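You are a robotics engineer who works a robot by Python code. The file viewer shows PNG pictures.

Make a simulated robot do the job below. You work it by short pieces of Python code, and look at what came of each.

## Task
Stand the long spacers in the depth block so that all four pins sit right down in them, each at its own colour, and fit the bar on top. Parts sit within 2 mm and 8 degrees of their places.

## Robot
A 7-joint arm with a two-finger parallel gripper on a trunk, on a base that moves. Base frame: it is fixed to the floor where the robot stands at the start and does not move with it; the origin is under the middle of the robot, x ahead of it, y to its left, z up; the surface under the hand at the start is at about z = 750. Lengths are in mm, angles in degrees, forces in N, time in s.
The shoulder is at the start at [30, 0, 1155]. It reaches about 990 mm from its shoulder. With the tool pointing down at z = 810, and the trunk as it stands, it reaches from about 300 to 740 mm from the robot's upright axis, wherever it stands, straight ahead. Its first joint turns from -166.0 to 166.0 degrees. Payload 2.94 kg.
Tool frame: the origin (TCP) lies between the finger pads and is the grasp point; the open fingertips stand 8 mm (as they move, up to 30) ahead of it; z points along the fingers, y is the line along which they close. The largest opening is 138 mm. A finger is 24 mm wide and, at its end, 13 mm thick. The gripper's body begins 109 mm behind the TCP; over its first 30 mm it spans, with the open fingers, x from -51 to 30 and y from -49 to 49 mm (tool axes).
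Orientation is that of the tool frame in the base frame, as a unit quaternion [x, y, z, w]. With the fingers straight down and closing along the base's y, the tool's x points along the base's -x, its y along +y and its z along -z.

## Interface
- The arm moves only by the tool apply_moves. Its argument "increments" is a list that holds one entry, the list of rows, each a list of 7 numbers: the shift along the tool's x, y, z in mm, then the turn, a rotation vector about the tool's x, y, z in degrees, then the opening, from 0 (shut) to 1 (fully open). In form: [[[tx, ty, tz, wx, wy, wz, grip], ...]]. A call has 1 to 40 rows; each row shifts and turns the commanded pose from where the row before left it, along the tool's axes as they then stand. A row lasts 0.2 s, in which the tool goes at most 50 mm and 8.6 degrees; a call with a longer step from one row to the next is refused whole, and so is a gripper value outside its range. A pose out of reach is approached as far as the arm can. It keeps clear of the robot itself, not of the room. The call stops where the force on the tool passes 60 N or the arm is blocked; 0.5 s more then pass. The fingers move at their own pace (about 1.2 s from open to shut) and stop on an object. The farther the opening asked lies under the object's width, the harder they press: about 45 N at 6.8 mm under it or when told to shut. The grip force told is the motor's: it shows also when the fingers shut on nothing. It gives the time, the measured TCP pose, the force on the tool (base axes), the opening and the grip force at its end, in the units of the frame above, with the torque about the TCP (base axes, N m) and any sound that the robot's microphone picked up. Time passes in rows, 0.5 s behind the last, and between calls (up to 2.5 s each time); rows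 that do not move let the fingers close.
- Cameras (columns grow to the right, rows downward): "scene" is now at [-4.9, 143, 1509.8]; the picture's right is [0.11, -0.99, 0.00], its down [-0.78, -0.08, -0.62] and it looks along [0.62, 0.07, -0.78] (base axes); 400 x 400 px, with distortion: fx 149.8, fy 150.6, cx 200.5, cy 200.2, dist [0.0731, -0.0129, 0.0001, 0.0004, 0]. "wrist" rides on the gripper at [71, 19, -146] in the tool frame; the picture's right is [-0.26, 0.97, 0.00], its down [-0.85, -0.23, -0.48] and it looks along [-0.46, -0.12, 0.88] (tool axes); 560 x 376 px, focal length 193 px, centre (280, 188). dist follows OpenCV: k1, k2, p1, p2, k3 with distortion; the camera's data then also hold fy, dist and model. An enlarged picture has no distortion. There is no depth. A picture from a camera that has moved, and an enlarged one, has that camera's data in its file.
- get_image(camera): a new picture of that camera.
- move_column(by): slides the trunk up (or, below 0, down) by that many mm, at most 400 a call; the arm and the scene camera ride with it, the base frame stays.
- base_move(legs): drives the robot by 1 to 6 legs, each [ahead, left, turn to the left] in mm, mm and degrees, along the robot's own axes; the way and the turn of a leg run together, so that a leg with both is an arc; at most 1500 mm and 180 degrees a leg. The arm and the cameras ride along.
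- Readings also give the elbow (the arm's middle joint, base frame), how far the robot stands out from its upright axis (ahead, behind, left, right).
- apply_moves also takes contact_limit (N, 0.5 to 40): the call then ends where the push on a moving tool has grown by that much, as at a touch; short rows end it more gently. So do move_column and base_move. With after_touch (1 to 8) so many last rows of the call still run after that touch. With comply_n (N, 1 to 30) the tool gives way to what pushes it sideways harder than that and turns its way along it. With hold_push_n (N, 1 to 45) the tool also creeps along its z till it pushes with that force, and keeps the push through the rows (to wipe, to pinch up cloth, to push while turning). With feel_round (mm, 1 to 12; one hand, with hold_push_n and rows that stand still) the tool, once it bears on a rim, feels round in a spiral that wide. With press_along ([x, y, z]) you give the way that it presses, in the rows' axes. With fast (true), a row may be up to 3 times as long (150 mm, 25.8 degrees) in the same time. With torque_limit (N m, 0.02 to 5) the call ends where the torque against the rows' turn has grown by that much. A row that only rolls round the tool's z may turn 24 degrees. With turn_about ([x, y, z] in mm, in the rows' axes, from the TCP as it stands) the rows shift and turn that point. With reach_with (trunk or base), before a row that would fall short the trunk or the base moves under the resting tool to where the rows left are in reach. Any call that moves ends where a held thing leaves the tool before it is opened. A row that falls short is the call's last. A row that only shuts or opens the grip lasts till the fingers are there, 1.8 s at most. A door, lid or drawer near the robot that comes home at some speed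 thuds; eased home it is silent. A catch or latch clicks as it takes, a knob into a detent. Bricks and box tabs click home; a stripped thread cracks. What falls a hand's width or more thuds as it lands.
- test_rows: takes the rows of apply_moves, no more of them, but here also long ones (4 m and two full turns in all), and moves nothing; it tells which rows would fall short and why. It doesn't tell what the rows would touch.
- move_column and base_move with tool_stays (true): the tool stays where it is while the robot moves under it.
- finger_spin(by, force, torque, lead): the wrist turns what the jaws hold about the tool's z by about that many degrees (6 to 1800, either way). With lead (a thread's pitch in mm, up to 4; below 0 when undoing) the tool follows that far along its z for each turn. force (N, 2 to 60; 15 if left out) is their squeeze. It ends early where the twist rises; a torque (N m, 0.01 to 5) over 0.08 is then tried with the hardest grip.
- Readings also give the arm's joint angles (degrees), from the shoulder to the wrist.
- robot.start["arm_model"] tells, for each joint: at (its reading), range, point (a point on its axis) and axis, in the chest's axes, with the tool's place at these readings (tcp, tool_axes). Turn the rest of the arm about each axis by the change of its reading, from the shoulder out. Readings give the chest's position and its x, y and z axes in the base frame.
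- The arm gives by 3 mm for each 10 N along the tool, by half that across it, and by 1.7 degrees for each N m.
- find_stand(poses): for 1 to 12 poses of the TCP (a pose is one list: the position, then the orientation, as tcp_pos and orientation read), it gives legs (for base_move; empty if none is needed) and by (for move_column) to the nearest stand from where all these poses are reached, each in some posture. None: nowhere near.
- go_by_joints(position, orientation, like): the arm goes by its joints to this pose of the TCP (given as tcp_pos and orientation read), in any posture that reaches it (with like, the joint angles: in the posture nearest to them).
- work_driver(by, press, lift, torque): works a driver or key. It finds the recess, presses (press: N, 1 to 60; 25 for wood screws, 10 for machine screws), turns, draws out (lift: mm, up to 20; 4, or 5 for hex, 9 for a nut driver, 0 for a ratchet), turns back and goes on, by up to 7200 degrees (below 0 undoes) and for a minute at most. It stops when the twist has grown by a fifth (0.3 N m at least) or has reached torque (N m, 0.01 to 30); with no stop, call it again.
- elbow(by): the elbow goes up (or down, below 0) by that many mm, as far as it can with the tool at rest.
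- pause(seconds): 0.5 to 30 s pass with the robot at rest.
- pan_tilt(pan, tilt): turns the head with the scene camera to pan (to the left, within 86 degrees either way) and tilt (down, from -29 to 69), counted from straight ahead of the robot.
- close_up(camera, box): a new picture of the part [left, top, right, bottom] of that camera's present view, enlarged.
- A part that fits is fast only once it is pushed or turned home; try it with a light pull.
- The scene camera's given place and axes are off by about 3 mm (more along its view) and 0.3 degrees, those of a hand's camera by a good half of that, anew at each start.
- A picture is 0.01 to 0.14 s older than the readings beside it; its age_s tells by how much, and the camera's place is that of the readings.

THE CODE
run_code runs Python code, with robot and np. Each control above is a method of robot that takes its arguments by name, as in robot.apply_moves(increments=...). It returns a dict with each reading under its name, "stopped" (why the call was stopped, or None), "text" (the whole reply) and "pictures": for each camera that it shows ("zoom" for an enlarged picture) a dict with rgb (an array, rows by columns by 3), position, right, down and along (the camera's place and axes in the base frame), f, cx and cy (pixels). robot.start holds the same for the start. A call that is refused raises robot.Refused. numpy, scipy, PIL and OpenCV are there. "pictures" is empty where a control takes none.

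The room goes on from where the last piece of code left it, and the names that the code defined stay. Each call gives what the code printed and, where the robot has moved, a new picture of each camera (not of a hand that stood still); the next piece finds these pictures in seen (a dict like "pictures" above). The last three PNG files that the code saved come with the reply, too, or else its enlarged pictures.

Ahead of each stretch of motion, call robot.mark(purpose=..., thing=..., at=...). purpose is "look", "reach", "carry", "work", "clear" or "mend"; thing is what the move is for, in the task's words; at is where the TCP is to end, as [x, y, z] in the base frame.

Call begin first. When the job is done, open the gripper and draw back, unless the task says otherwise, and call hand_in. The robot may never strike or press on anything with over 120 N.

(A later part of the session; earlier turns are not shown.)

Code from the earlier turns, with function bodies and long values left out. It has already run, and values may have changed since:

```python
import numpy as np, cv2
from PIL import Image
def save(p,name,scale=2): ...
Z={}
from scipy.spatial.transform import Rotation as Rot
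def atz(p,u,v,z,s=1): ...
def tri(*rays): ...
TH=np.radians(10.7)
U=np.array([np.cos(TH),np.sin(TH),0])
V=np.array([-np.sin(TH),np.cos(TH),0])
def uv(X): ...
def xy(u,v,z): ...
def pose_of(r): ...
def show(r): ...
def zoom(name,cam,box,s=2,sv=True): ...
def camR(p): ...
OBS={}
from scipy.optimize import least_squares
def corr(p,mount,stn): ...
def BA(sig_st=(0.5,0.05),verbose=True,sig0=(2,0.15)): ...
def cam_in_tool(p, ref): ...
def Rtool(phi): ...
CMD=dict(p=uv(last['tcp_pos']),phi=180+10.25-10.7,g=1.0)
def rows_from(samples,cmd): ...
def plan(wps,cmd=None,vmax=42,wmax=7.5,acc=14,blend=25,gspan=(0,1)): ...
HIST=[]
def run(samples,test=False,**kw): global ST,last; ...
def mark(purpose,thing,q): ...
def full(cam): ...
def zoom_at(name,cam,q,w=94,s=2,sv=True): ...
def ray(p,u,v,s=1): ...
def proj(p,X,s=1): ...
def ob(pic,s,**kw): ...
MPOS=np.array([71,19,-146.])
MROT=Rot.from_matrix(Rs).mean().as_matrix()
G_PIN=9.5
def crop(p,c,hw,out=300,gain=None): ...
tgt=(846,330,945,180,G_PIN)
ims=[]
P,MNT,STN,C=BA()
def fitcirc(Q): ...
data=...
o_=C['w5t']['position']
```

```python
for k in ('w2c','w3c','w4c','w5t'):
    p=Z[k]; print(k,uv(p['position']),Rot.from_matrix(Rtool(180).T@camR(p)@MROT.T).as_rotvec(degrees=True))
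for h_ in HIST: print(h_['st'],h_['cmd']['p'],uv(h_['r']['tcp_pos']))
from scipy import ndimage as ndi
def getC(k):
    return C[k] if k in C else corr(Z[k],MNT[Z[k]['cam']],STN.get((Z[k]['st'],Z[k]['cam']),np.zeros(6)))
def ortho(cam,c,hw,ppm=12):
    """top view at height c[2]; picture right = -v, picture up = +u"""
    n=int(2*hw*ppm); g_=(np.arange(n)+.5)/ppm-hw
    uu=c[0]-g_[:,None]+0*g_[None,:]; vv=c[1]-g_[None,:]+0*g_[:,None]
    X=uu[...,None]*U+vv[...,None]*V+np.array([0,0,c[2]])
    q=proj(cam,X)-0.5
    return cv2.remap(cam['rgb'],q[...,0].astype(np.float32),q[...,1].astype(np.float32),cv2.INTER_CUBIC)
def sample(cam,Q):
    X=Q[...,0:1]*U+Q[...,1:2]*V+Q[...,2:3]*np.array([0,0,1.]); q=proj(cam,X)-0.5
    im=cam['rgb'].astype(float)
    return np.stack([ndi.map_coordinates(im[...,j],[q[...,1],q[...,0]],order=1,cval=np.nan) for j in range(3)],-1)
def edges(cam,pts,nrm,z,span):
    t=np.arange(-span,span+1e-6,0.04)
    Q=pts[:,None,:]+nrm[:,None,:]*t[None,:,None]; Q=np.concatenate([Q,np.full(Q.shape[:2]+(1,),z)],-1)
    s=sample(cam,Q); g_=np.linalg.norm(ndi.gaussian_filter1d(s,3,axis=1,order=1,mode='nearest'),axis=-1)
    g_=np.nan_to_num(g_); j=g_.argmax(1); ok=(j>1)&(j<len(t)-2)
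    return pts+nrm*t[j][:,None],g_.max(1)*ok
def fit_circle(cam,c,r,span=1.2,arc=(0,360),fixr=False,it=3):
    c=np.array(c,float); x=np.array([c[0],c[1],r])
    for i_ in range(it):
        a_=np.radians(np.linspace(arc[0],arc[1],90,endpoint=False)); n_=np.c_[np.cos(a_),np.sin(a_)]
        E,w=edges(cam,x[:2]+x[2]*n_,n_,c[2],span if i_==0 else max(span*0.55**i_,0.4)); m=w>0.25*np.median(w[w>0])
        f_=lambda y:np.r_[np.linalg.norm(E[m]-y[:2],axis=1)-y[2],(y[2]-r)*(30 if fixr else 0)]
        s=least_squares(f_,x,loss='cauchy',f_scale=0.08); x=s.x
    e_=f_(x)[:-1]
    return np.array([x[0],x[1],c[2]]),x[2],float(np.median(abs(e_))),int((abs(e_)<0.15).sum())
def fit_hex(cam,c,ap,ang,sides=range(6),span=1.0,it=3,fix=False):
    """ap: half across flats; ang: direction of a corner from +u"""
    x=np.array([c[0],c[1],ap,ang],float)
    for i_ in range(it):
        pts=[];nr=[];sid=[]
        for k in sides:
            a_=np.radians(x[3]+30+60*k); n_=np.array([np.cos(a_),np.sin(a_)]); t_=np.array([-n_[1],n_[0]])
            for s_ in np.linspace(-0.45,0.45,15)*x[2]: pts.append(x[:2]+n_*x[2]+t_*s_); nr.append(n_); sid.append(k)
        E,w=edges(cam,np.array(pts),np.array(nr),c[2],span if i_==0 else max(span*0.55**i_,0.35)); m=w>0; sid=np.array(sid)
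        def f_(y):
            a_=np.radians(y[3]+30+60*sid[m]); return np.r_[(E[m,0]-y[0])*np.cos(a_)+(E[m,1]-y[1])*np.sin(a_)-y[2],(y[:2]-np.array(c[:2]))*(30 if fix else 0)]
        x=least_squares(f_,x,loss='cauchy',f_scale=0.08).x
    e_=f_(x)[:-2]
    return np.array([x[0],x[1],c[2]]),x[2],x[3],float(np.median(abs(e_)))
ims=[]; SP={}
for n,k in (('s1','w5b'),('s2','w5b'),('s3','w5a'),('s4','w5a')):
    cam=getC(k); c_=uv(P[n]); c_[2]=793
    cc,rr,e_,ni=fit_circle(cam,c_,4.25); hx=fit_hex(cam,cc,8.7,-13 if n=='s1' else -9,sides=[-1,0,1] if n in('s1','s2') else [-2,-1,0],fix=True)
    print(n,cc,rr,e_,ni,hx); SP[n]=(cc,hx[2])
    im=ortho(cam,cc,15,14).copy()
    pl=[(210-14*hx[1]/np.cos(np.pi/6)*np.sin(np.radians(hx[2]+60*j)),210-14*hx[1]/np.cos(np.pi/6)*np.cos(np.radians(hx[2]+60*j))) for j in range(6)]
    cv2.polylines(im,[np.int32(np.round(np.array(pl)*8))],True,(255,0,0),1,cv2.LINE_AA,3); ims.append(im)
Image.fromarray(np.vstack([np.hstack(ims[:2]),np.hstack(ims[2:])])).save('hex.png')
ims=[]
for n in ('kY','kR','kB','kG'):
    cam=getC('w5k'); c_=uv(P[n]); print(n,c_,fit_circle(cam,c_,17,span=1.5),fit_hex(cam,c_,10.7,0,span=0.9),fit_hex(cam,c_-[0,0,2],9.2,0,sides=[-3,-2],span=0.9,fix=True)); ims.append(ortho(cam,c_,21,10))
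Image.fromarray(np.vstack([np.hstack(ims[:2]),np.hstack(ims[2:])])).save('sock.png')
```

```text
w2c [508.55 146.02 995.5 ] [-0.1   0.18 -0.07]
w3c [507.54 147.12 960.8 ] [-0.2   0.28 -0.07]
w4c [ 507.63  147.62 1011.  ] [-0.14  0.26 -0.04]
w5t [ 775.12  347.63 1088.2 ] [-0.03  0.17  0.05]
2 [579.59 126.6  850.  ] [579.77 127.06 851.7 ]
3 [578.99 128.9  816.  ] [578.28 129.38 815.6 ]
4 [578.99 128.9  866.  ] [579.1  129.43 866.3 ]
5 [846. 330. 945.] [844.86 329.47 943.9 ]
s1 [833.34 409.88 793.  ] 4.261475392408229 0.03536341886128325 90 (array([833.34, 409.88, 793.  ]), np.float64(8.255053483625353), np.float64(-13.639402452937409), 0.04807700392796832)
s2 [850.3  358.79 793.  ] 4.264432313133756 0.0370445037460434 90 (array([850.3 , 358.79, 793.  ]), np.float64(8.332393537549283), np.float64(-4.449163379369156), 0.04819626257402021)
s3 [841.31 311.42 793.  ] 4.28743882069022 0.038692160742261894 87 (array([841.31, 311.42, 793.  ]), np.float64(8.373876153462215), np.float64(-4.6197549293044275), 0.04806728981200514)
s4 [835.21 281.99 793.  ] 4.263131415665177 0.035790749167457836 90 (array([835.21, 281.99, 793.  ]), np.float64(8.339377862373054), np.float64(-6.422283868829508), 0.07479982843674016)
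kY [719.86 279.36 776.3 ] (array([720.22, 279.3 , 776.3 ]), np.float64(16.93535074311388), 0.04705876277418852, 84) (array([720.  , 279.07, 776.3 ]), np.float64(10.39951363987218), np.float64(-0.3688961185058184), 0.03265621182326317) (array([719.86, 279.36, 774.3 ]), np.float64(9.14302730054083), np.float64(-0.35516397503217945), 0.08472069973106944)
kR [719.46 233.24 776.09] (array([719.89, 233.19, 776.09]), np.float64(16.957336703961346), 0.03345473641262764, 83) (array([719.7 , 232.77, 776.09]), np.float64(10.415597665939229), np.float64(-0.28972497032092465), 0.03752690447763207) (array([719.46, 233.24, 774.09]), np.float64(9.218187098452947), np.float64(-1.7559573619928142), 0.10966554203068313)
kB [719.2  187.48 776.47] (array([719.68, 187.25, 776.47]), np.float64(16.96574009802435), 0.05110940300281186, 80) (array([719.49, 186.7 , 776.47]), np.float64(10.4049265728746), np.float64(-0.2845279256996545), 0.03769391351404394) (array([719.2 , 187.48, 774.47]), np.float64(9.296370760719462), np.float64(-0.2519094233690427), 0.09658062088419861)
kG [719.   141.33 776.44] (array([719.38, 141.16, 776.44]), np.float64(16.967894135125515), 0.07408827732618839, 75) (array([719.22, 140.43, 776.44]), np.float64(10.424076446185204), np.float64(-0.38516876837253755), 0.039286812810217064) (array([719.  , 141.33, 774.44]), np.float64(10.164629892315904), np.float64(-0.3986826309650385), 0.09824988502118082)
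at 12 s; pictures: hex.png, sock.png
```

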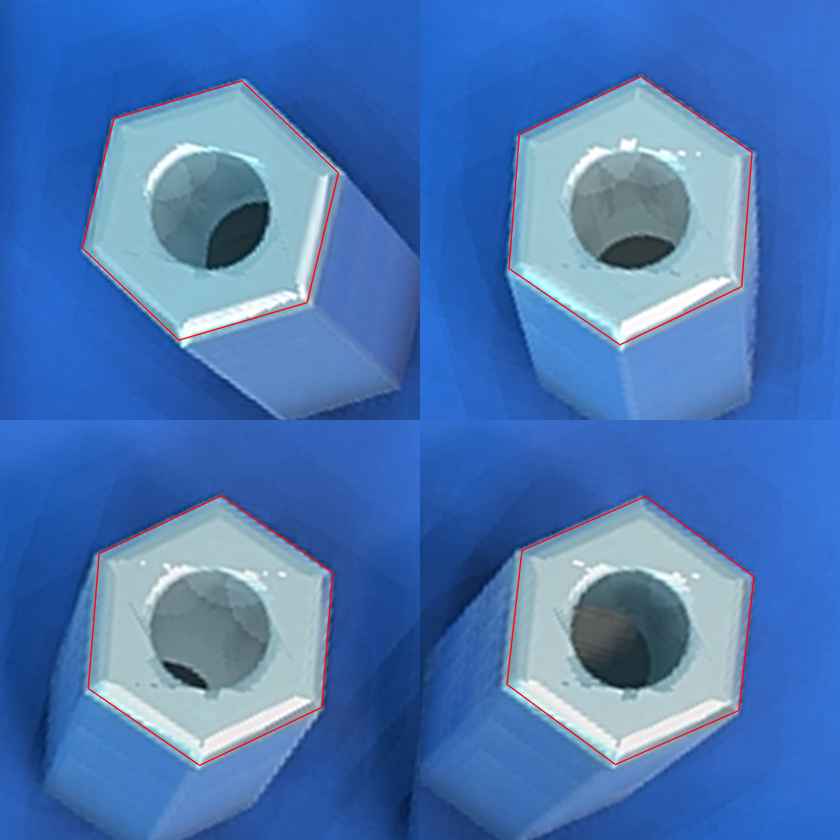

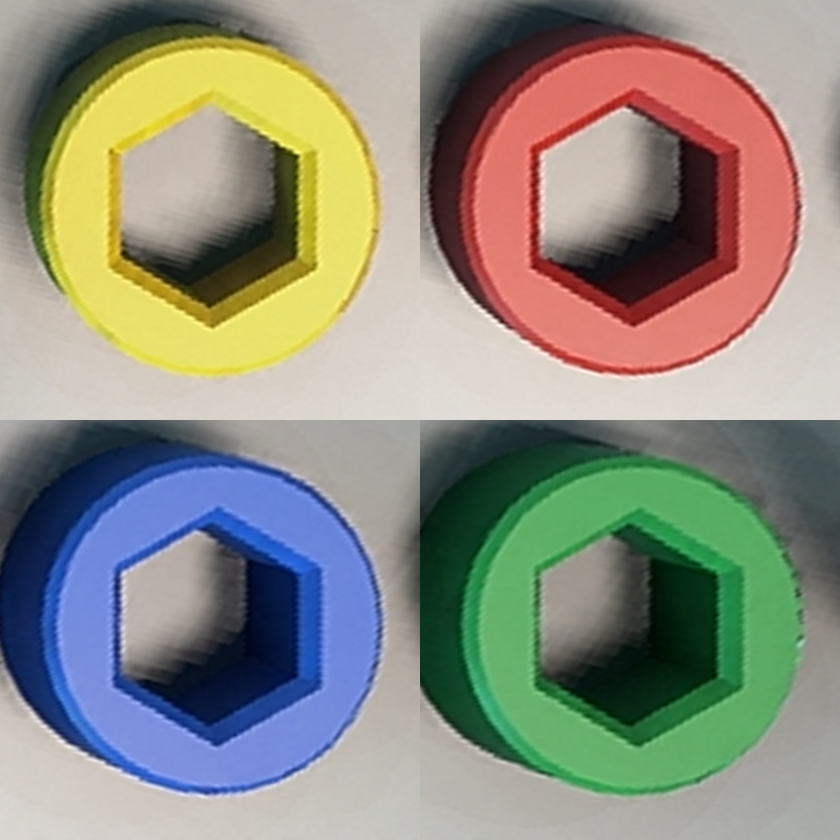

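```python
FEAT={**{n:('c',4.25,0.9) for n in ('s1','s2','s3','s4')},**{n:('h',10.4,0.9) for n in ('kY','kR','kB','kG')},**{n:('c',4.6,0.9) for n in ('barL','barR')},**{n:('c',6.4,0.7) for n in ('pR','pG','pY','pB')}}
def inview(cam,X,m=12):
    q=proj(cam,X); h_,w_=cam['rgb'].shape[:2]; return m<q[0]<w_-m and m<q[1]<h_-m
def auto(k,names,store=True,verbose=True,shift=(0,0,0)):
    cam=getC(k); out={}
    for n in names:
        if not inview(cam,P[n]): continue
        ty,r_,sp=FEAT[n]; c_=uv(P[n])+np.array(shift)
        try:
            if ty=='c': cc,rr,e_,ni=fit_circle(cam,c_,r_,span=sp)
            else: cc,rr,an,e_=fit_hex(cam,c_,r_,-0.35,span=sp); ni=90
        except Exception as ex: continue
        good=e_<0.11 and abs(rr-r_)<0.35 and ni>45
        if verbose: print(k,n,(cc-c_)[:2],'r %.2f e %.3f n %d'%(rr,e_,ni),'ok' if good else 'BAD')
        if good:
            out[n]=cc
            if store: OBS.setdefault(n,{})[k]=tuple(proj(cam,xy(*cc)))
    return out
for k,names in dict(d=['barL','barR','pG','pY','pB'],w1t=['s1','s2','s3','s4'],w1b=['kY','kR','kB','kG'],w1p=['pR','pG','pY','pB'],w1r=['barL','barR'],w2b=['barR','pB','pY'],w2c=['pR'],w2d=['barL','barR','pY'],w2e=['kY','kR','s1','s2'],
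   w3d=['barL','barR','pY','pB'],w3e=['kY','kR'],w4c=['pG'],w4d=['barL','barR','pY','pB'],w4e=['kY','kR'],w5a=['s3','s4'],w5b=['s1','s2'],w5k=['kY','kR','kB','kG']).items(): auto(k,names)
```

```text
d barL [-0.04 -0.24] r 4.79 e 0.053 n 90 ok
d barR [ 0.09 -0.2 ] r 4.82 e 0.077 n 83 ok
d pG [ 0.13 -0.  ] r 7.19 e 0.095 n 72 BAD
d pY [ 0.02 -0.15] r 7.21 e 0.061 n 73 BAD
d pB [ 0.18 -0.23] r 7.05 e 0.084 n 68 BAD
w1t s1 [-0.09 -0.06] r 4.19 e 0.042 n 76 ok
w1t s2 [-0.21 -0.14] r 4.21 e 0.076 n 77 ok
w1t s3 [-0.2  -0.13] r 4.20 e 0.046 n 81 ok
w1t s4 [-0.06 -0.19] r 4.20 e 0.049 n 73 ok
w1b kY [ 0.5  -0.36] r 10.42 e 0.067 n 90 ok
w1b kR [ 0.82 -0.48] r 10.43 e 0.048 n 90 ok
w1b kB [ 0.73 -0.81] r 10.43 e 0.044 n 90 ok
w1b kG [ 0.8  -0.94] r 10.42 e 0.050 n 90 ok
w1p pR [ 0.27 -0.82] r 6.51 e 0.105 n 62 ok
w1p pG [ 0.11 -0.07] r 7.30 e 0.069 n 67 BAD
w1p pY [0.1  0.01] r 7.31 e 0.062 n 74 BAD
w1p pB [ 0.12 -0.23] r 7.23 e 0.099 n 69 BAD
w1r barL [-0.   -0.02] r 4.96 e 0.069 n 86 BAD
w1r barR [0.05 0.01] r 4.89 e 0.060 n 81 ok
w2b barR [-0.07  0.18] r 4.96 e 0.072 n 76 BAD
w2b pB [ 0.1  -0.18] r 7.23 e 0.071 n 74 BAD
w2b pY [ 0.25 -0.8 ] r 6.67 e 0.071 n 64 ok
w2c pR [ 0.67 -0.26] r 6.50 e 0.090 n 56 ok
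w2d barL [-0.07 -0.  ] r 5.00 e 0.045 n 85 BAD
w2d barR [-0.04  0.18] r 4.92 e 0.079 n 79 ok
w2d pY [ 0.03 -0.02] r 7.34 e 0.056 n 81 BAD
w2e kY [1.   0.28] r 10.35 e 0.068 n 90 ok
w2e kR [0.   0.05] r 9.24 e 0.031 n 90 BAD
w2e s1 [-0.02  0.1 ] r 3.94 e 0.097 n 62 ok
w2e s2 [-0.33 -0.01] r 3.86 e 0.098 n 68 BAD
w3d barL [ 0.01 -0.48] r 5.02 e 0.048 n 86 BAD
w3d barR [ 0.33 -1.1 ] r 4.95 e 0.088 n 74 ok
w3d pY [ 0.38 -0.54] r 7.00 e 0.069 n 68 BAD
w3e kY [-0.06 -0.11] r 9.29 e 0.060 n 90 BAD
w3e kR [ 0.15 -0.09] r 9.33 e 0.046 n 90 BAD
w4c pG [0.81 0.11] r 6.94 e 0.096 n 48 BAD
w4d barL [0.06 0.98] r 5.02 e 0.045 n 81 BAD
w4d barR [0.32 0.04] r 4.99 e 0.080 n 75 BAD
w4d pY [ 0.42 -0.09] r 6.92 e 0.095 n 55 BAD
w4e kY [0.18 0.4 ] r 9.54 e 0.048 n 90 BAD
w4e kR [0.49 0.47] r 9.77 e 0.052 n 90 BAD
w5a s3 [-0.04 -0.07] r 4.29 e 0.038 n 87 ok
w5a s4 [ 0.07 -0.17] r 4.26 e 0.039 n 90 ok
w5b s1 [0.05 0.1 ] r 4.26 e 0.034 n 90 ok
w5b s2 [-0.07 -0.05] r 4.27 e 0.037 n 90 ok
w5k kY [ 0.14 -0.29] r 10.40 e 0.033 n 90 ok
w5k kR [ 0.23 -0.47] r 10.42 e 0.045 n 90 ok
w5k kB [ 0.28 -0.77] r 10.41 e 0.039 n 90 ok
w5k kG [ 0.23 -0.9 ] r 10.42 e 0.039 n 90 ok
at 12 s; pictures: none, as the robot has not moved
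```

```python
ob('w2c',2,pR=(562,301)); ob('w1p',2,pR=(711,359)); ob('w2b',2,pY=(854,542))
OBS['s1'].pop('w2e',None); OBS['tL'].pop('w2e',None); OBS['tbk'].pop('k',None)
FEAT.update({n:('c',4.95,0.9) for n in ('barL','barR')})
AUTO=set()
def auto(k,names,store=True,verbose=True,shift=(0,0,0),span=None):
    cam=getC(k); out={}
    for n in names:
        if not inview(cam,P[n]): continue
        ty,r_,sp=FEAT[n]; c_=uv(P[n])+np.array(shift); sp=span or sp
        try:
            if ty=='c': cc,rr,e_,ni=fit_circle(cam,c_,r_,span=sp)
            else: cc,rr,an,e_=fit_hex(cam,c_,r_,-0.35,span=sp); ni=90
        except Exception as ex: continue
        good=e_<0.11 and abs(rr-r_)<0.22 and ni>45
        if verbose: print(k,n,(cc-c_)[:2],'r %.2f e %.3f n %d'%(rr,e_,ni),'ok' if good else 'BAD')
        if good:
            out[n]=cc
            if store: OBS.setdefault(n,{})[k]=tuple(proj(cam,xy(*cc))); AUTO.add((n,k))
    return out
def BA(sig_st=(0.4,0.04),verbose=True,sig0=(2,0.15),scene=True):
    names=[n for n in OBS if len(OBS[n])>=2]
    X0=np.array([P[n] if n in P else tri(*[ray(Z[k],*uv_) for k,uv_ in OBS[n].items()])[0] for n in names])
    keys=sorted({(Z[k]['st'],Z[k]['cam']) for n in names for k in OBS[n]})
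    pics=sorted({k for n in names for k in OBS[n]})
    idx={k:[j for j,n in enumerate(names) if k in OBS[n]] for k in pics}
    UV={k:np.array([OBS[names[j]][k] for j in idx[k]]) for k in pics}
    SG={k:np.array([0.3 if (names[j],k) in AUTO else 0.9 for j in idx[k]])[:,None] for k in pics}
    def unpack(x):
        m={'wrist':x[:6],'scene':x[6:12]}; b0=x[12:18]
        S={k:x[18+6*j:24+6*j] for j,k in enumerate(keys)}
        return m,b0,S,x[18+6*len(keys):].reshape(-1,3)
    def cam(k,m,b0,S):
        p=Z[k]; q=corr(p,m[p['cam']],S[(p['st'],p['cam'])])
        if p['st']==0:
            Rb=Rot.from_rotvec(np.radians(b0[3:])).as_matrix()
            q['position']=Rb@q['position']+b0[:3]
            for a_ in ('right','down','along'): q[a_]=Rb@q[a_]
        return q
    def res(x,split=False):
        m,b0,S,X=unpack(x); out=[]; d={}
        for k in pics:
            e_=proj(cam(k,m,b0,S),X[idx[k]])-UV[k]; d[k]=e_; out.append((e_/SG[k]).ravel())
        if split: return d
        out+= [m['wrist'][:3]/1.5,m['wrist'][3:]/0.2,m['scene'][:3]/np.array([3,3,6]),m['scene'][3:]/0.3,b0[:2]/sig0[0],b0[2:3]/0.3,b0[3:5]/0.03,b0[5:]/sig0[1]]
        for k in keys: out+=[S[k][:3]/sig_st[0],S[k][3:]/sig_st[1]]
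        return np.concatenate(out)
    x0=np.concatenate([MNT['wrist'],MNT['scene'],np.zeros(6+6*len(keys)),X0.ravel()])
    s=least_squares(res,x0,loss='soft_l1',f_scale=2.0,max_nfev=15)
    m,b0,S,X=unpack(s.x); P2=dict(zip(names,X))
    C2={k:cam(k,m,b0,S) for k in Z if (Z[k]['st'],Z[k]['cam']) in S}
    if verbose:
        print('mount',m,'base0',b0); 
        for k in keys: print(k,S[k])
        d=res(s.x,True)
        print({k:round(float(np.sqrt((d[k]**2).sum(1).mean())),2) for k in pics})
    return P2,m,S,C2
LST=dict(d=['barL','barR'],w1t=['s1','s2','s3','s4'],w1b=['kY','kR','kB','kG'],w1r=['barL','barR'],w2b=['barR'],w2d=['barL','barR'],w2e=['kY','kR'],
   w3d=['barL','barR'],w3e=['kY','kR'],w4d=['barL','barR'],w4e=['kY','kR','kB'],w5a=['s3','s4'],w5b=['s1','s2'],w5k=['kY','kR','kB','kG'])
ob('w3c',2,rbL=(873,195)); ob('w4c',2,rbL=(832,137),pG=(157,453),hR=(556,292)); ob('s4a',2.5,hR=(436,566),rbL=(219,625),pG=(686,544),pY=(908,562))
for k,names in LST.items(): auto(k,names,verbose=False)
P,MNT,STN,C=BA(verbose=False)
for k,names in LST.items(): auto(k,names,span=0.6,verbose=k in('w2e','w3e','w4e'))
P,MNT,STN,C=BA()
for n in ('s1','s2','s3','s4','kY','kR','kB','kG','tL','tR','barL','barR','pR','hR','pG','pY','pB','rk3','rk4','sgL','lb1'): print(n,uv(P[n]))
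```

```text
w2e kY [0.05 0.05] r 10.33 e 0.069 n 90 ok
w2e kR [0.32 0.08] r 10.26 e 0.068 n 90 ok
w3e kY [0.42 0.47] r 10.30 e 0.074 n 90 ok
w3e kR [0.59 0.43] r 10.37 e 0.039 n 90 ok
w4e kY [-0.13  0.3 ] r 10.24 e 0.056 n 90 ok
w4e kR [0.18 0.45] r 10.31 e 0.043 n 90 ok
w4e kB [0.12 0.53] r 10.21 e 0.053 n 90 ok
mount {'wrist': array([-0.14,  0.15, -0.94, -0.07, -0.04, -0.04]), 'scene': array([-0.89,  2.24,  8.68, -0.22,  0.21,  0.18])} base0 [-0.85  0.38  0.09 -0.02 -0.01  0.02]
(0, 'scene') [ 0.15  0.1   0.02  0.   -0.02 -0.  ]
(0, 'wrist') [-0.33 -0.02  0.13 -0.02  0.03  0.01]
(1, 'scene') [-0.04  0.06 -0.04  0.01  0.01  0.01]
(1, 'wrist') [ 0.88  0.36  0.29  0.06 -0.06  0.04]
(2, 'scene') [-0.05  0.01 -0.08  0.    0.01 -0.  ]
(2, 'wrist') [ 0.15 -0.24  0.17  0.01 -0.01  0.  ]
(3, 'wrist') [-0.08  0.44 -0.2  -0.    0.01 -0.03]
(4, 'scene') [ 0.08 -0.1   0.1  -0.01 -0.02 -0.01]
(4, 'wrist') [ 0.01 -0.78 -0.77 -0.02 -0.   -0.03]
(5, 'scene') [-0.11 -0.06 -0.05 -0.01  0.02 -0.  ]
(5, 'wrist') [-0.52  0.17  0.26 -0.01  0.03  0.01]
{'a': 0.61, 'b': 0.75, 'c': 0.4, 'd': 0.65, 'e': 0.65, 'h': 0.58, 'j': 0.41, 'k': 0.09, 's1b': 0.57, 's1h': 0.2, 's1s': 0.34, 's1t': 0.44, 's2a': 0.57, 's4a': 2.68, 's5p': 0.51, 's5t': 0.64, 'w1b': 0.38, 'w1p': 0.56, 'w1r': 0.32, 'w1s': 0.56, 'w1t': 0.17, 'w2b': 0.49, 'w2c': 0.17, 'w2d': 0.31, 'w2e': 0.46, 'w3c': 0.48, 'w3d': 0.13, 'w3e': 0.09, 'w4c': 0.79, 'w4d': 0.14, 'w4e': 0.15, 'w5a': 0.05, 'w5b': 0.03, 'w5k': 0.57, 'w5t': 0.43}
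s1 [833.02 409.79 792.42]
s2 [849.96 358.72 792.64]
s3 [840.95 311.41 792.87]
s4 [834.83 282.06 793.03]
kY [719.92 279.17 776.84]
kR [719.71 233.12 776.96]
kB [719.46 187.21 777.21]
kG [719.26 141.09 777.26]
tL [719.73 318.5  841.1 ]
tR [719.37 102.37 840.64]
barL [489.43 155.74 760.96]
barR [477.21 -59.91 761.76]
pR [578.82 126.09 802.7 ]
hR [575.61 127.13 795.57]
pG [578.92  85.79 802.61]
pY [578.42  46.17 803.08]
pB [578.15   6.21 802.7 ]
rk3 [595.25 145.19 784.34]
rk4 [563.76 145.16 783.72]
sgL [921.26 358.78 860.55]
lb1 [694.29 275.3  765.58]
at 12 s; pictures: none, as the robot has not moved
```

```python
for n in ('hR','rbL','pG','pY'): print(n,(proj(C['s4a'],P[n])-OBS[n]['s4a'])*2.5)
print(Z['s4a']['position'],Z['s2a']['position'],Z['s3a']['position'],Z['s5t']['position'],Z['s1t']['position'])
print({a_:Z['s4a'][a_] for a_ in ('f','cx','cy')})
GROUPS=[['s1','s2','s3','s4'],['kY','kR','kB','kG'],['barL','barR','bc1','bc2','bc3','bc4'],['pR','pG','pY','pB'],['tL','tR'],['rk1','rk2','rk3','rk4','hR'],['lb1','lb2','lb3','lb4'],['sgL','sgR']]
def BA(sig_st=(0.6,0.06),verbose=True,sig0=(2,0.15)):
    names=[n for n in OBS if len(OBS[n])>=2]
    X0=np.array([P[n] if n in P else tri(*[ray(Z[k],*uv_) for k,uv_ in OBS[n].items()])[0] for n in names])
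    keys=sorted({(Z[k]['st'],Z[k]['cam']) for n in names for k in OBS[n]})
    pics=sorted({k for n in names for k in OBS[n]})
    idx={k:[j for j,n in enumerate(names) if k in OBS[n]] for k in pics}
    UV={k:np.array([OBS[names[j]][k] for j in idx[k]]) for k in pics}
    SG={k:np.array([0.3 if (names[j],k) in AUTO else 0.9 for j in idx[k]])[:,None] for k in pics}
    GI=[[names.index(n) for n in g_ if n in names] for g_ in GROUPS]
    def unpack(x):
        m={'wrist':x[:6],'scene':x[6:12]}; b0=x[12:18]
        S={k:x[18+6*j:24+6*j] for j,k in enumerate(keys)}
        return m,b0,S,x[18+6*len(keys):].reshape(-1,3)
    def cam(k,m,b0,S):
        p=Z[k]; q=corr(p,m[p['cam']],S[(p['st'],p['cam'])])
        if p['st']==0:
            Rb=Rot.from_rotvec(np.radians(b0[3:])).as_matrix()
            q['position']=Rb@q['position']+b0[:3]
            for a_ in ('right','down','along'): q[a_]=Rb@q[a_]
        return q
    def res(x,split=False):
        m,b0,S,X=unpack(x); out=[]; d={}
        for k in pics:
            e_=proj(cam(k,m,b0,S),X[idx[k]])-UV[k]; d[k]=e_; out.append((e_/SG[k]).ravel())
        if split: return d
        out+= [m['wrist'][:3]/1.5,m['wrist'][3:]/0.2,m['scene'][:3]/np.array([3,3,6]),m['scene'][3:]/0.3,b0[:2]/sig0[0],b0[2:3]/0.3,b0[3:5]/0.03,b0[5:]/sig0[1]]
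        for k in keys: out+=[S[k][:3]/sig_st[0],S[k][3:]/sig_st[1]]
        for g_ in GI: out.append((X[g_,2]-X[g_,2].mean())/0.05)
        return np.concatenate(out)
    x0=np.concatenate([MNT['wrist'],MNT['scene'],np.zeros(6)]+[STN.get(k,np.zeros(6)) for k in keys]+[X0.ravel()])
    s=least_squares(res,x0,max_nfev=8); s=least_squares(res,s.x,loss='soft_l1',f_scale=2.0,max_nfev=10)
    m,b0,S,X=unpack(s.x); P2=dict(zip(names,X))
    C2={k:cam(k,m,b0,S) for k in Z if (Z[k]['st'],Z[k]['cam']) in S}
    if verbose:
        print('mount',m,'base0',b0); 
        for k in keys: print(k,S[k])
        d=res(s.x,True)
        print({k:round(float(np.sqrt((d[k]**2).sum(1).mean())),2) for k in pics})
    return P2,m,S,C2
import time; t0=time.time()
P,MNT,STN,C=BA(); print(time.time()-t0)
for n in ('s1','s2','s3','s4','kY','kR','kB','kG','tL','tR','barL','barR','pR','hR','pG','pY','pB','rk3','rk4','sgL','lb1'): print(n,uv(P[n]))
im=Image.fromarray(Z['s4a']['rgb']).resize((1000,1000),Image.LANCZOS); im=np.array(im)
for n in ('hR','rbL','pG','pY','rk3','rk4'): cv2.circle(im,tuple(int(x) for x in proj(C['s4a'],P[n],2.5)),4,(255,0,255),-1)
Image.fromarray(im).save('chk.png')
```

```text
hR [10.48 -7.1 ]
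rbL [-3.46  2.22]
pG [-0.82 -0.12]
pY [0.   1.54]
[  99.   427.9 1509.8] [  98.8  427.9 1509.8] [  98.9  427.9 1509.8] [  99.   428.  1509.8] [  98.6  427.2 1509.9]
{'f': 1693.2, 'cx': -494.1, 'cy': -97.1}
mount {'wrist': array([-0.2 ,  0.34, -0.5 , -0.  ,  0.08, -0.  ]), 'scene': array([-0.47,  1.67,  8.99, -0.25,  0.15,  0.22])} base0 [-1.03  0.64  0.05 -0.02  0.    0.  ]
(0, 'scene') [ 0.17  0.13  0.01 -0.   -0.01 -0.01]
(0, 'wrist') [-0.26 -0.08  0.19 -0.06  0.05  0.01]
(1, 'scene') [ 0.05  0.01 -0.1   0.01  0.    0.01]
(1, 'wrist') [ 0.9  -0.02  0.56  0.07 -0.07  0.04]
(2, 'scene') [-0.   -0.03 -0.11  0.    0.   -0.  ]
(2, 'wrist') [ 0.15 -0.11  0.07  0.03 -0.01 -0.  ]
(3, 'wrist') [-0.1   0.73 -0.33  0.01  0.02 -0.04]
(4, 'scene') [-0.07 -0.01  0.11 -0.01  0.   -0.  ]
(4, 'wrist') [ 0.04 -0.68 -0.93 -0.01 -0.01 -0.04]
(5, 'scene') [-0.13 -0.12 -0.   -0.01  0.01 -0.  ]
(5, 'wrist') [-0.66  0.19  0.4  -0.03  0.03  0.02]
{'a': 0.6, 'b': 0.73, 'c': 0.4, 'd': 0.68, 'e': 0.68, 'h': 1.14, 'j': 0.27, 'k': 0.23, 's1b': 0.64, 's1h': 0.29, 's1s': 0.15, 's1t': 0.45, 's2a': 0.61, 's4a': 0.73, 's5p': 0.5, 's5t': 0.65, 'w1b': 0.36, 'w1p': 0.66, 'w1r': 0.37, 'w1s': 0.65, 'w1t': 0.15, 'w2b': 0.49, 'w2c': 0.18, 'w2d': 0.32, 'w2e': 0.43, 'w3c': 0.32, 'w3d': 0.08, 'w3e': 0.06, 'w4c': 0.73, 'w4d': 0.08, 'w4e': 0.16, 'w5a': 0.03, 'w5b': 0.05, 'w5k': 0.61, 'w5t': 0.44}
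16.158907175064087
s1 [832.93 410.26 792.8 ]
s2 [849.91 359.27 792.8 ]
s3 [840.98 311.99 792.8 ]
s4 [834.91 282.64 792.8 ]
kY [720.04 279.74 776.79]
kR [719.85 233.71 776.79]
kB [719.63 187.77 776.8 ]
kG [719.46 141.69 776.79]
tL [719.86 318.93 841.07]
tR [718.84 102.99 841.07]
barL [489.69 156.36 760.65]
barR [477.52 -59.45 760.66]
pR [579.12 126.61 802.17]
hR [579.34 126.53 784.76]
pG [579.12  86.41 802.16]
pY [578.75  46.66 802.17]
pB [578.42   6.92 802.16]
rk3 [595.27 146.12 784.76]
rk4 [563.74 146.31 784.75]
sgL [921.51 359.24 860.34]
lb1 [694.44 275.91 765.38]
at 12 s; pictures: chk.png
```

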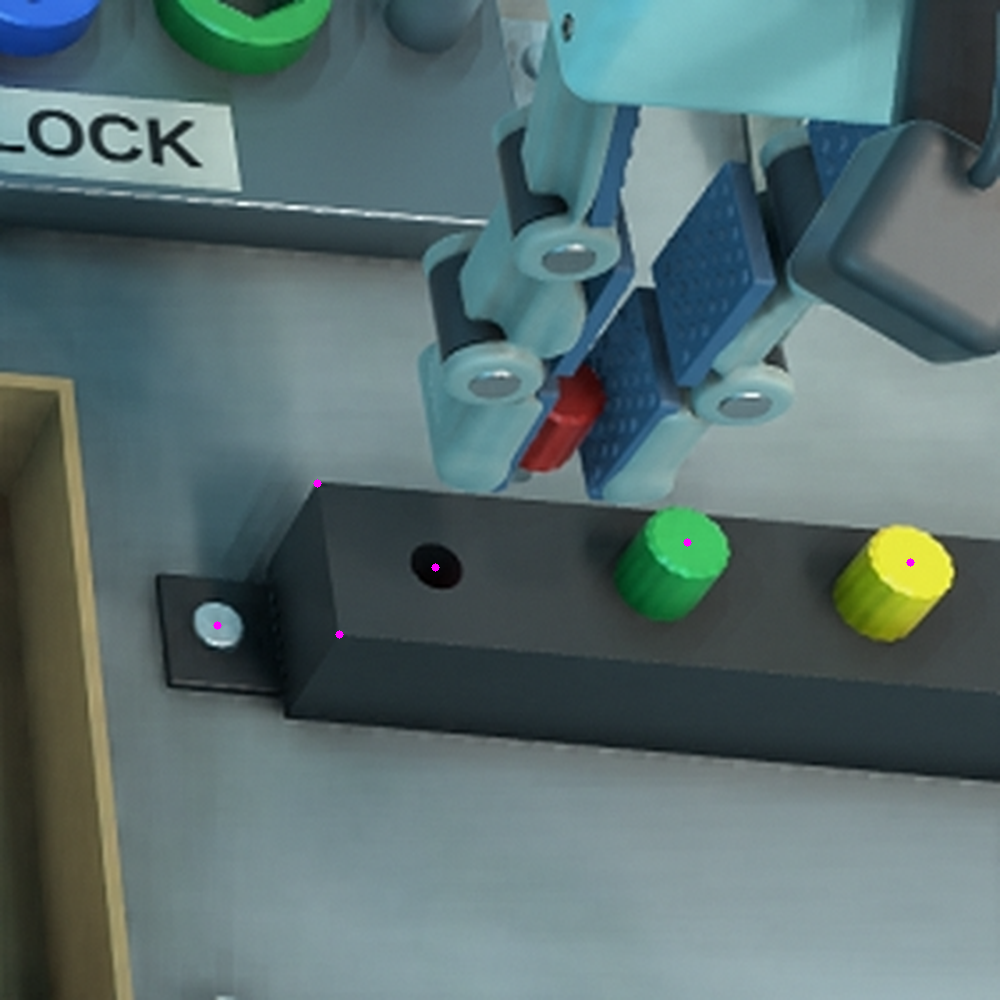

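```python
from PIL import ImageDraw
def overlay(cam,circles,c,hwpx,out=900,polys=()):
    """circles: (u,v,z,r,colour); crop round the picture point of c"""
    cc=proj(cam,xy(*c)); k=out/(2*hwpx)
    M=np.array([[k,0,-(cc[0]-hwpx)*k+0.5*k-0.5],[0,k,-(cc[1]-hwpx)*k+0.5*k-0.5]])
    im=cv2.warpAffine(cam['rgb'],M,(out,out),flags=cv2.INTER_CUBIC).copy()
    def draw(Q,col):
        q=(proj(cam,Q[:,0:1]*U+Q[:,1:2]*V+Q[:,2:3]*np.array([0,0,1.]))-(cc-hwpx))*k-0.5
        cv2.polylines(im,[np.int32(np.round(q*8))],True,col,1,cv2.LINE_AA,3)
    for u_,v_,z_,r_,col in circles:
        a_=np.linspace(0,2*np.pi,72); draw(np.c_[u_+r_*np.cos(a_),v_+r_*np.sin(a_),np.full(72,z_)],col)
    for Q,col in polys: draw(np.array(Q,float),col)
    return im
cam=C['w3c']; hr=uv(P['hR'])
print(fit_circle(cam,[hr[0],hr[1],802.6],6.5,span=0.6),fit_circle(cam,[hr[0],hr[1],784.8],7.4,span=0.8,arc=(110,220),fixr=True),fit_circle(cam,[hr[0],hr[1],801.6],7.4,span=0.6,arc=(100,260),fixr=True))
print(fit_circle(C['w4c'],hr,4.5))
Image.fromarray(overlay(cam,[(hr[0],hr[1],802.6,6.5,(255,255,0)),(hr[0],hr[1],801.6,7.5,(0,255,0)),(hr[0],hr[1],784.8,7.5,(0,255,255))],[hr[0],hr[1],795],90)).save('chk.png')
def handpose(cam):
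    R=camR(cam)@MROT.T; return cam['position']-R@MPOS,R
for k in ('w2c','w3c','w4c','w5a'):
    t,R=handpose(C[k]); print(k,uv(t),np.degrees(uv(R[:,2])[:2]),np.degrees(np.arctan2(R[1,0],R[0,0])-TH)%360,'hole in hand',R.T@(P['hR']-t))
```

```text
(array([579.79, 126.54, 802.6 ]), np.float64(6.592005816154476), 0.11563470369431572, 45) (array([579.49, 126.38, 784.8 ]), np.float64(7.399904886211804), 0.0841390540431739, 57) (array([579.54, 126.52, 801.6 ]), np.float64(7.399923282901857), 0.10408696443796295, 55)
(array([579.31, 126.49, 784.76]), np.float64(4.751575828066682), 0.03353822998503908, 90)
w2c [579.36 127.3  849.93] [-0.14  0.19] 180.1048873010303 hole in hand [-0.14 -0.98 65.17]
w3c [577.93 129.46 814.65] [-0.27  0.28] 180.0798816688191 hole in hand [-1.55 -3.08 29.87]
w4c [577.96 128.29 864.32] [-0.24  0.2 ] 180.04399018455035 hole in hand [-1.7  -2.03 79.55]
w5a [845.07 328.94 942.96] [-0.18  0.07] 180.01575929182644 hole in hand [ 265.29 -202.53  158.77]
at 12 s; pictures: chk.png
```

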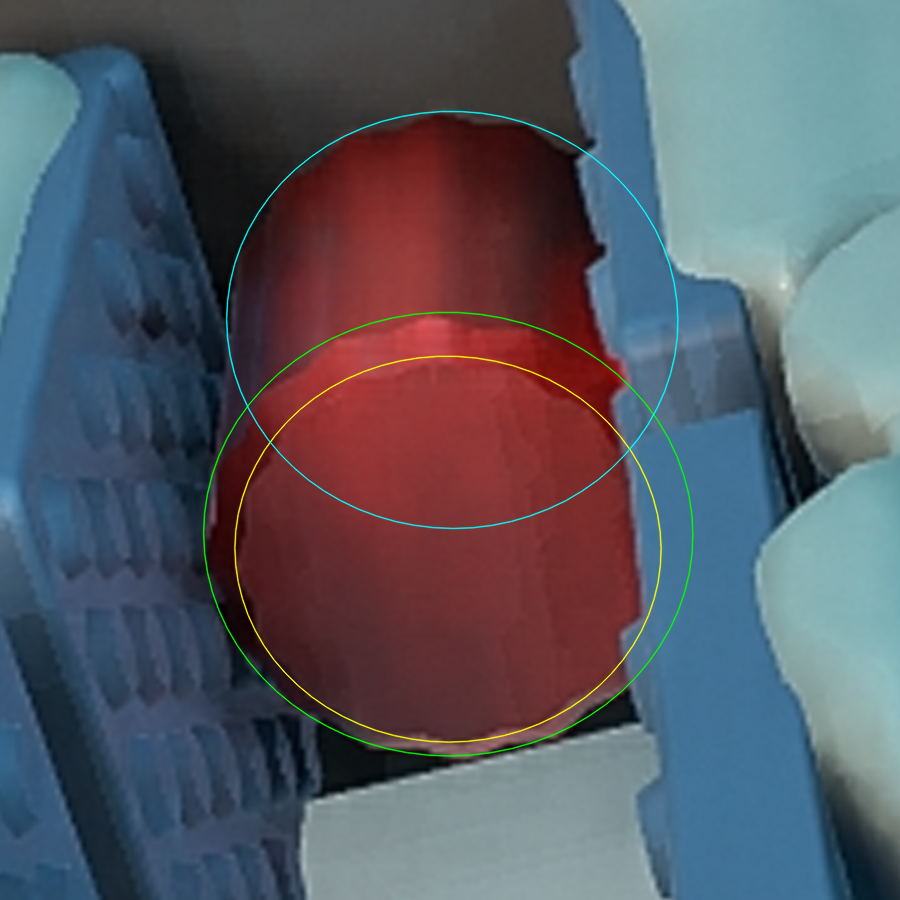

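```python
def Huv(cam):
    t,R=handpose(cam); return uv(t),np.stack([uv(R[:,j]) for j in range(3)],1)
def Rt(phi):
    a_=np.radians(phi); x=np.array([np.cos(a_),np.sin(a_),0]); z=np.array([0,0,-1.]); return np.stack([x,np.cross(z,x),z],1)
PIN=np.array([-1.65,-3.05,29.9])   # underside of the pin's head, hand frame
LEN={'red':11.5}
t,R=Huv(C['w5a']); OFF=CMD['p']-t; print('cmd-hand',OFF)
def cmd_for(point,inhand,phi): return np.array(point,float)-Rt(phi)@inhand+OFF
s4=uv(P['s4']); PH=233.6
q=cmd_for(s4+[0,0,12],PIN+[0,0,LEN['red']],PH); print(q)
mark('carry','red pin',q)
r=run(plan([(q[0],q[1],q[2]+30,PH,G_PIN),(*q,PH,G_PIN)],blend=20))
zoom('w6c','wrist',[232,130,326,193]); zoom_at('s6a','scene',(835,283,815),36,2.5); zoom_at('w6k','wrist',(720,210,777),200)
```

```text
cmd-hand [0.93 1.06 2.04]
[832.41 284.18 848.25]
ST 6 rows 11 stopped None | cmd [832.41 284.18 848.25] 233.6 | read [832.41 282.97 848.5 ] 233.5 tilt [0.21 0.08] | F [-0.6, 0.4, 0.0] T [-0.03, 0.01, 0.03] w 14.8 grip 26.6
['joint angles: [0.7, 59.3, 6.1, 69.2, -6.7, 51.7, -47.3]', "joints allow a turn about the tool's z of: [250.0, -150.0]"]
at 14 s; pictures: scene, wrist, w6c.png, s6a.png, w6k.png
```

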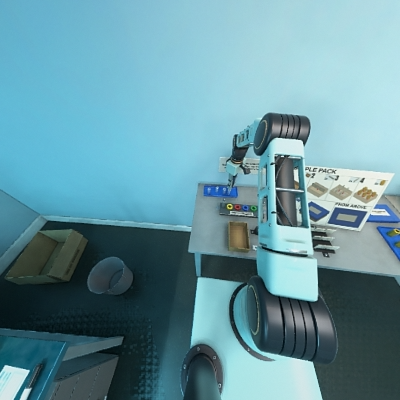

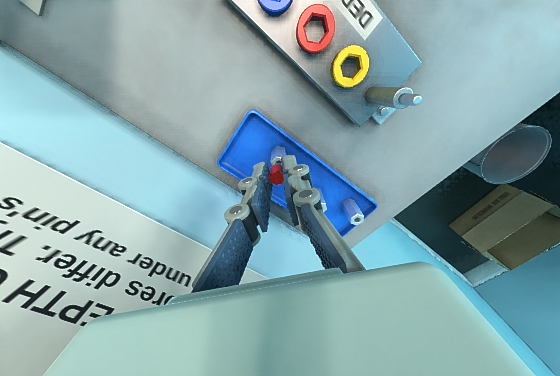

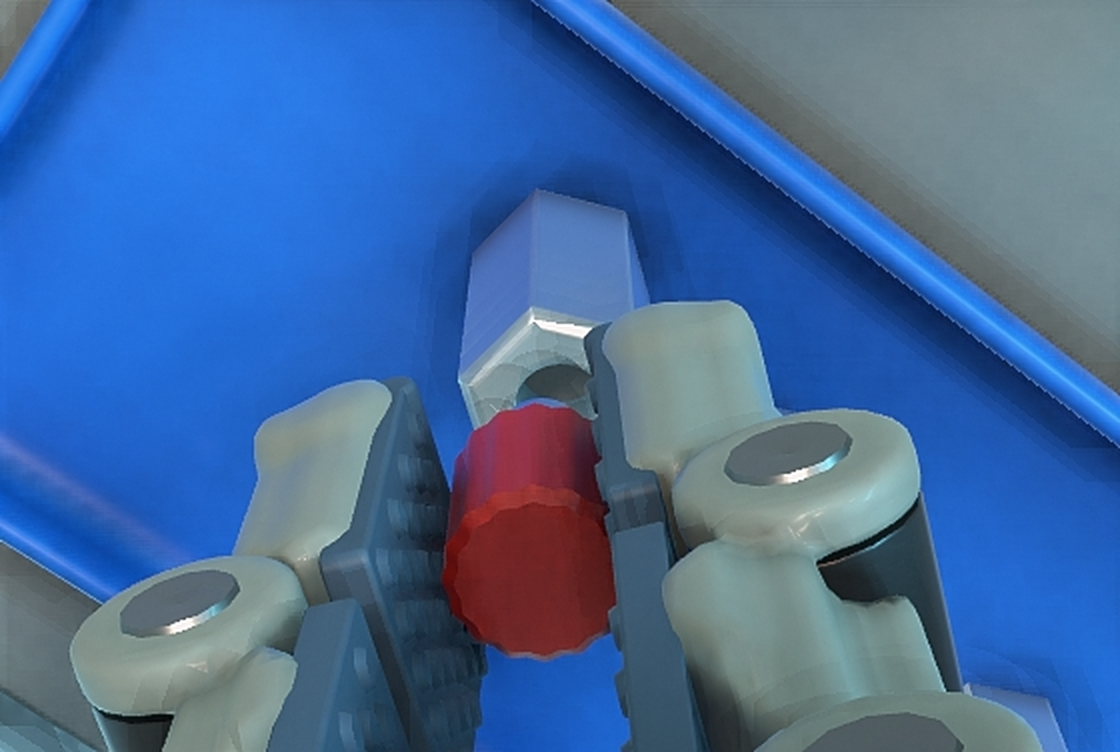

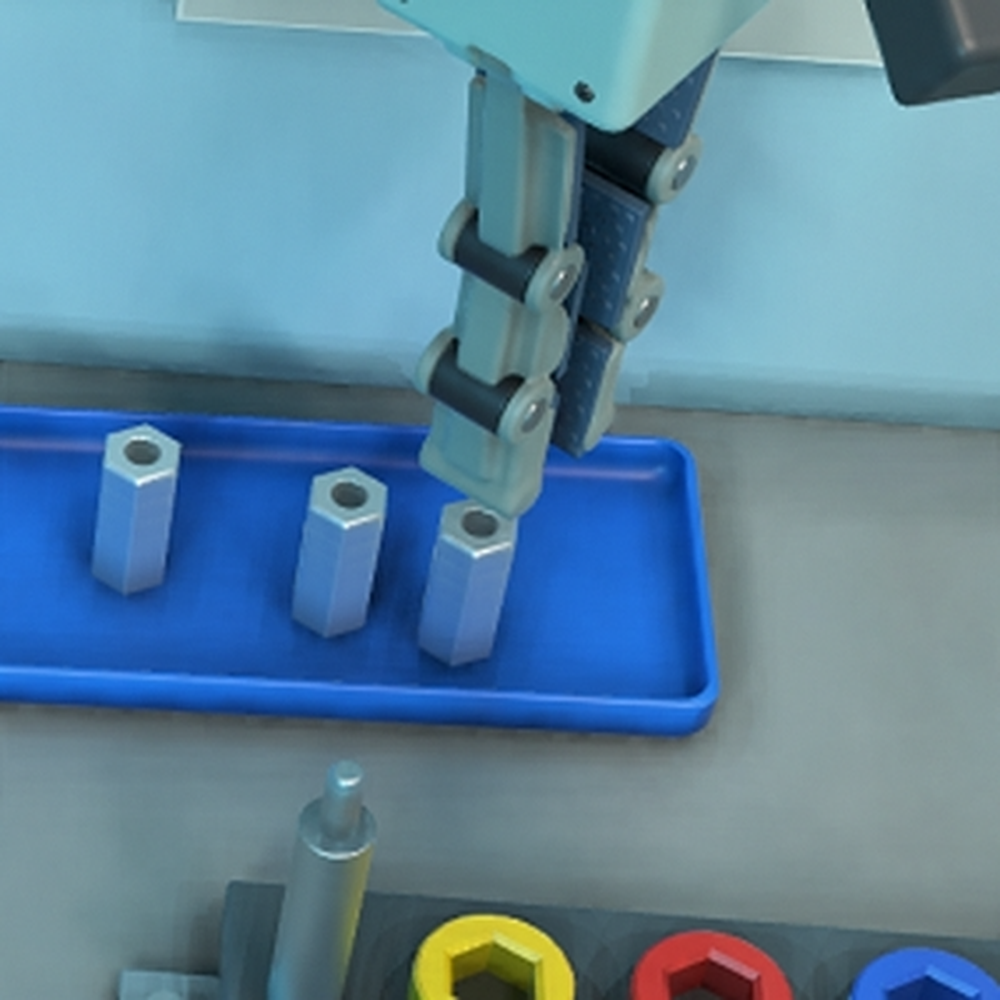

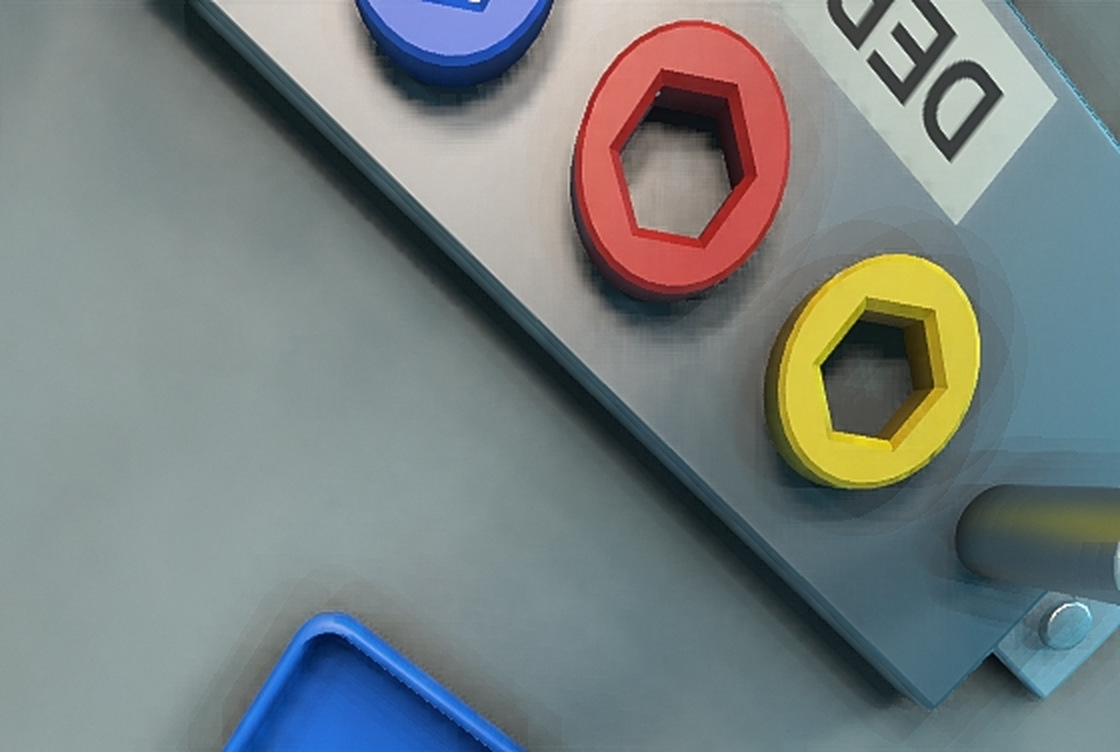

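```python
def pnp(pics,sig=(0.7,0.06),verbose=True):
    st=Z[pics[0]]['st']; ob_=[(k,n) for k in pics for n in OBS if k in OBS[n] and n in P]
    def res(x):
        out=[(proj(corr(Z[k],MNT['wrist'],x),P[n])-OBS[n][k])/(0.3 if (n,k) in AUTO else 0.9) for k,n in ob_]
        return np.concatenate(out+[x[:3]/sig[0],x[3:]/sig[1]])
    s=least_squares(res,np.zeros(6),loss='soft_l1',f_scale=2); STN[(st,'wrist')]=s.x
    for k in Z:
        if Z[k]['st']==st and Z[k]['cam']=='wrist': C[k]=corr(Z[k],MNT['wrist'],s.x)
    if verbose: print('pnp',s.x,[(n,np.round(proj(C[k],P[n])-OBS[n][k],1).tolist()) for k,n in ob_])
def locate(spec,verbose=False):
    for sp in (1.3,0.6):
        for k,names in spec.items(): auto(k,names,span=sp,verbose=verbose)
        pnp(list(spec),verbose=sp<1)
    t,R=Huv(C[list(spec)[0]]); print('hand',t,'tilt',np.degrees(R[:2,2]),'phi %.2f'%(np.degrees(np.arctan2(R[1,0],R[0,0]))%360),'cmd-hand',CMD['p']-t)
    return t,R
zoom_at('w6s','wrist',uv(P['s1']),94,sv=False)
t,R=locate({'w6k':['kY','kR'],'w6s':['s1']},True)
cam=C['w6c']; tip=t+R@(PIN+[0,0,LEN['red']]); hb=t+R@PIN
f=fit_circle(cam,s4,4.26,span=1.4,arc=(PH-75,PH+45),fixr=True); print('bore',f,'tip',tip,'corr',f[0][:2]-tip[:2])
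Image.fromarray(overlay(cam,[(*f[0],4.26,(255,255,0)),(*tip,3.9,(0,255,0)),(*hb,7.4,(0,255,255)),(*tip[:2],s4[2],3.9,(255,0,255))],s4,70)).save('chk.png')
```

```text
w6k kY [0.09 0.25] r 10.48 e 0.070 n 90 ok
w6k kR [-0.   0.5] r 10.38 e 0.094 n 90 ok
w6s s1 [0.55 0.68] r 3.75 e 0.098 n 51 BAD
w6k kY [-0.01 -0.03] r 10.45 e 0.080 n 90 ok
w6k kR [-0.05  0.06] r 10.40 e 0.095 n 90 ok
w6s s1 [0.25 0.38] r 4.34 e 0.126 n 35 BAD
pnp [ 0.18 -0.38  0.5  -0.01 -0.    0.01] [('kY', [0.2, 0.1]), ('kR', [-0.2, -0.0])]
hand [831.72 282.35 846.87] tilt [ 0.09 -0.04] phi 233.28 cmd-hand [0.69 1.84 1.38]
bore (array([834.49, 280.94, 792.8 ]), np.float64(4.260114642907557), 0.10296628729309276, 53) tip [835.22 281.82 805.47] corr [-0.73 -0.88]
at 14 s; pictures: chk.png
```

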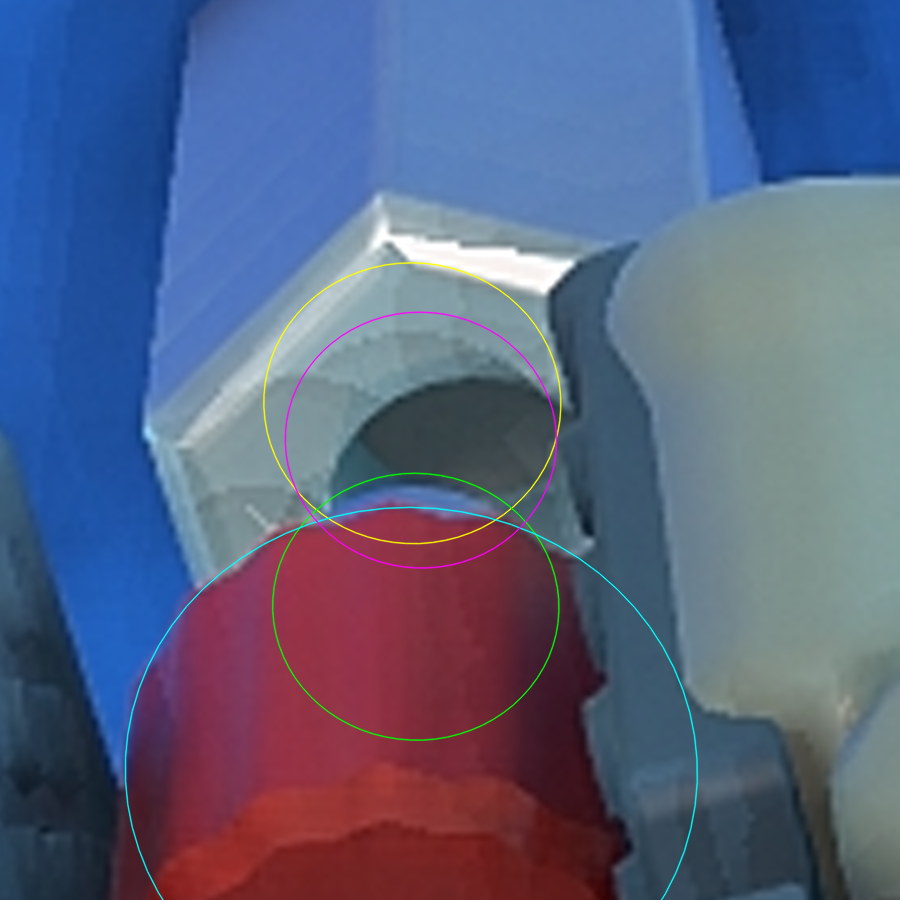

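```python
o,d_=ray(cam,*(proj(cam,xy(*s4))+np.array([28,68])*140/900)); g0=uv(o+d_*(s4[2]-o[2])/d_[2])
f=fit_circle(cam,g0,4.26,span=0.6,arc=(PH-65,PH+45),fixr=True); print('bore',g0,f,'pred',s4)
im1=overlay(cam,[(*f[0],4.26,(255,255,0)),(*s4,4.26,(255,0,255))],s4,60,600)
s1=uv(P['s1']); im2=overlay(C['w6s'],[(*s1,4.26,(255,0,255))],s1,60,600)
Image.fromarray(np.hstack([im1,im2])).save('chk.png')
zoom('w6p','wrist',[340,60,440,127])
sc=getC('s6a'); print([proj(sc,P[n],2.5) for n in ('s2','s3','s4','tL')])
```

```text
bore [836.06 284.56 792.8 ] (array([836.04, 284.48, 792.8 ]), np.float64(4.260170413232404), 0.03908839741806691, 73) pred [834.91 282.64 792.8 ]
[array([142.24, 453.18]), array([348.72, 495.95]), array([478.77, 524.58]), array([346.66, 773.96])]
at 14 s; pictures: chk.png, w6p.png
```

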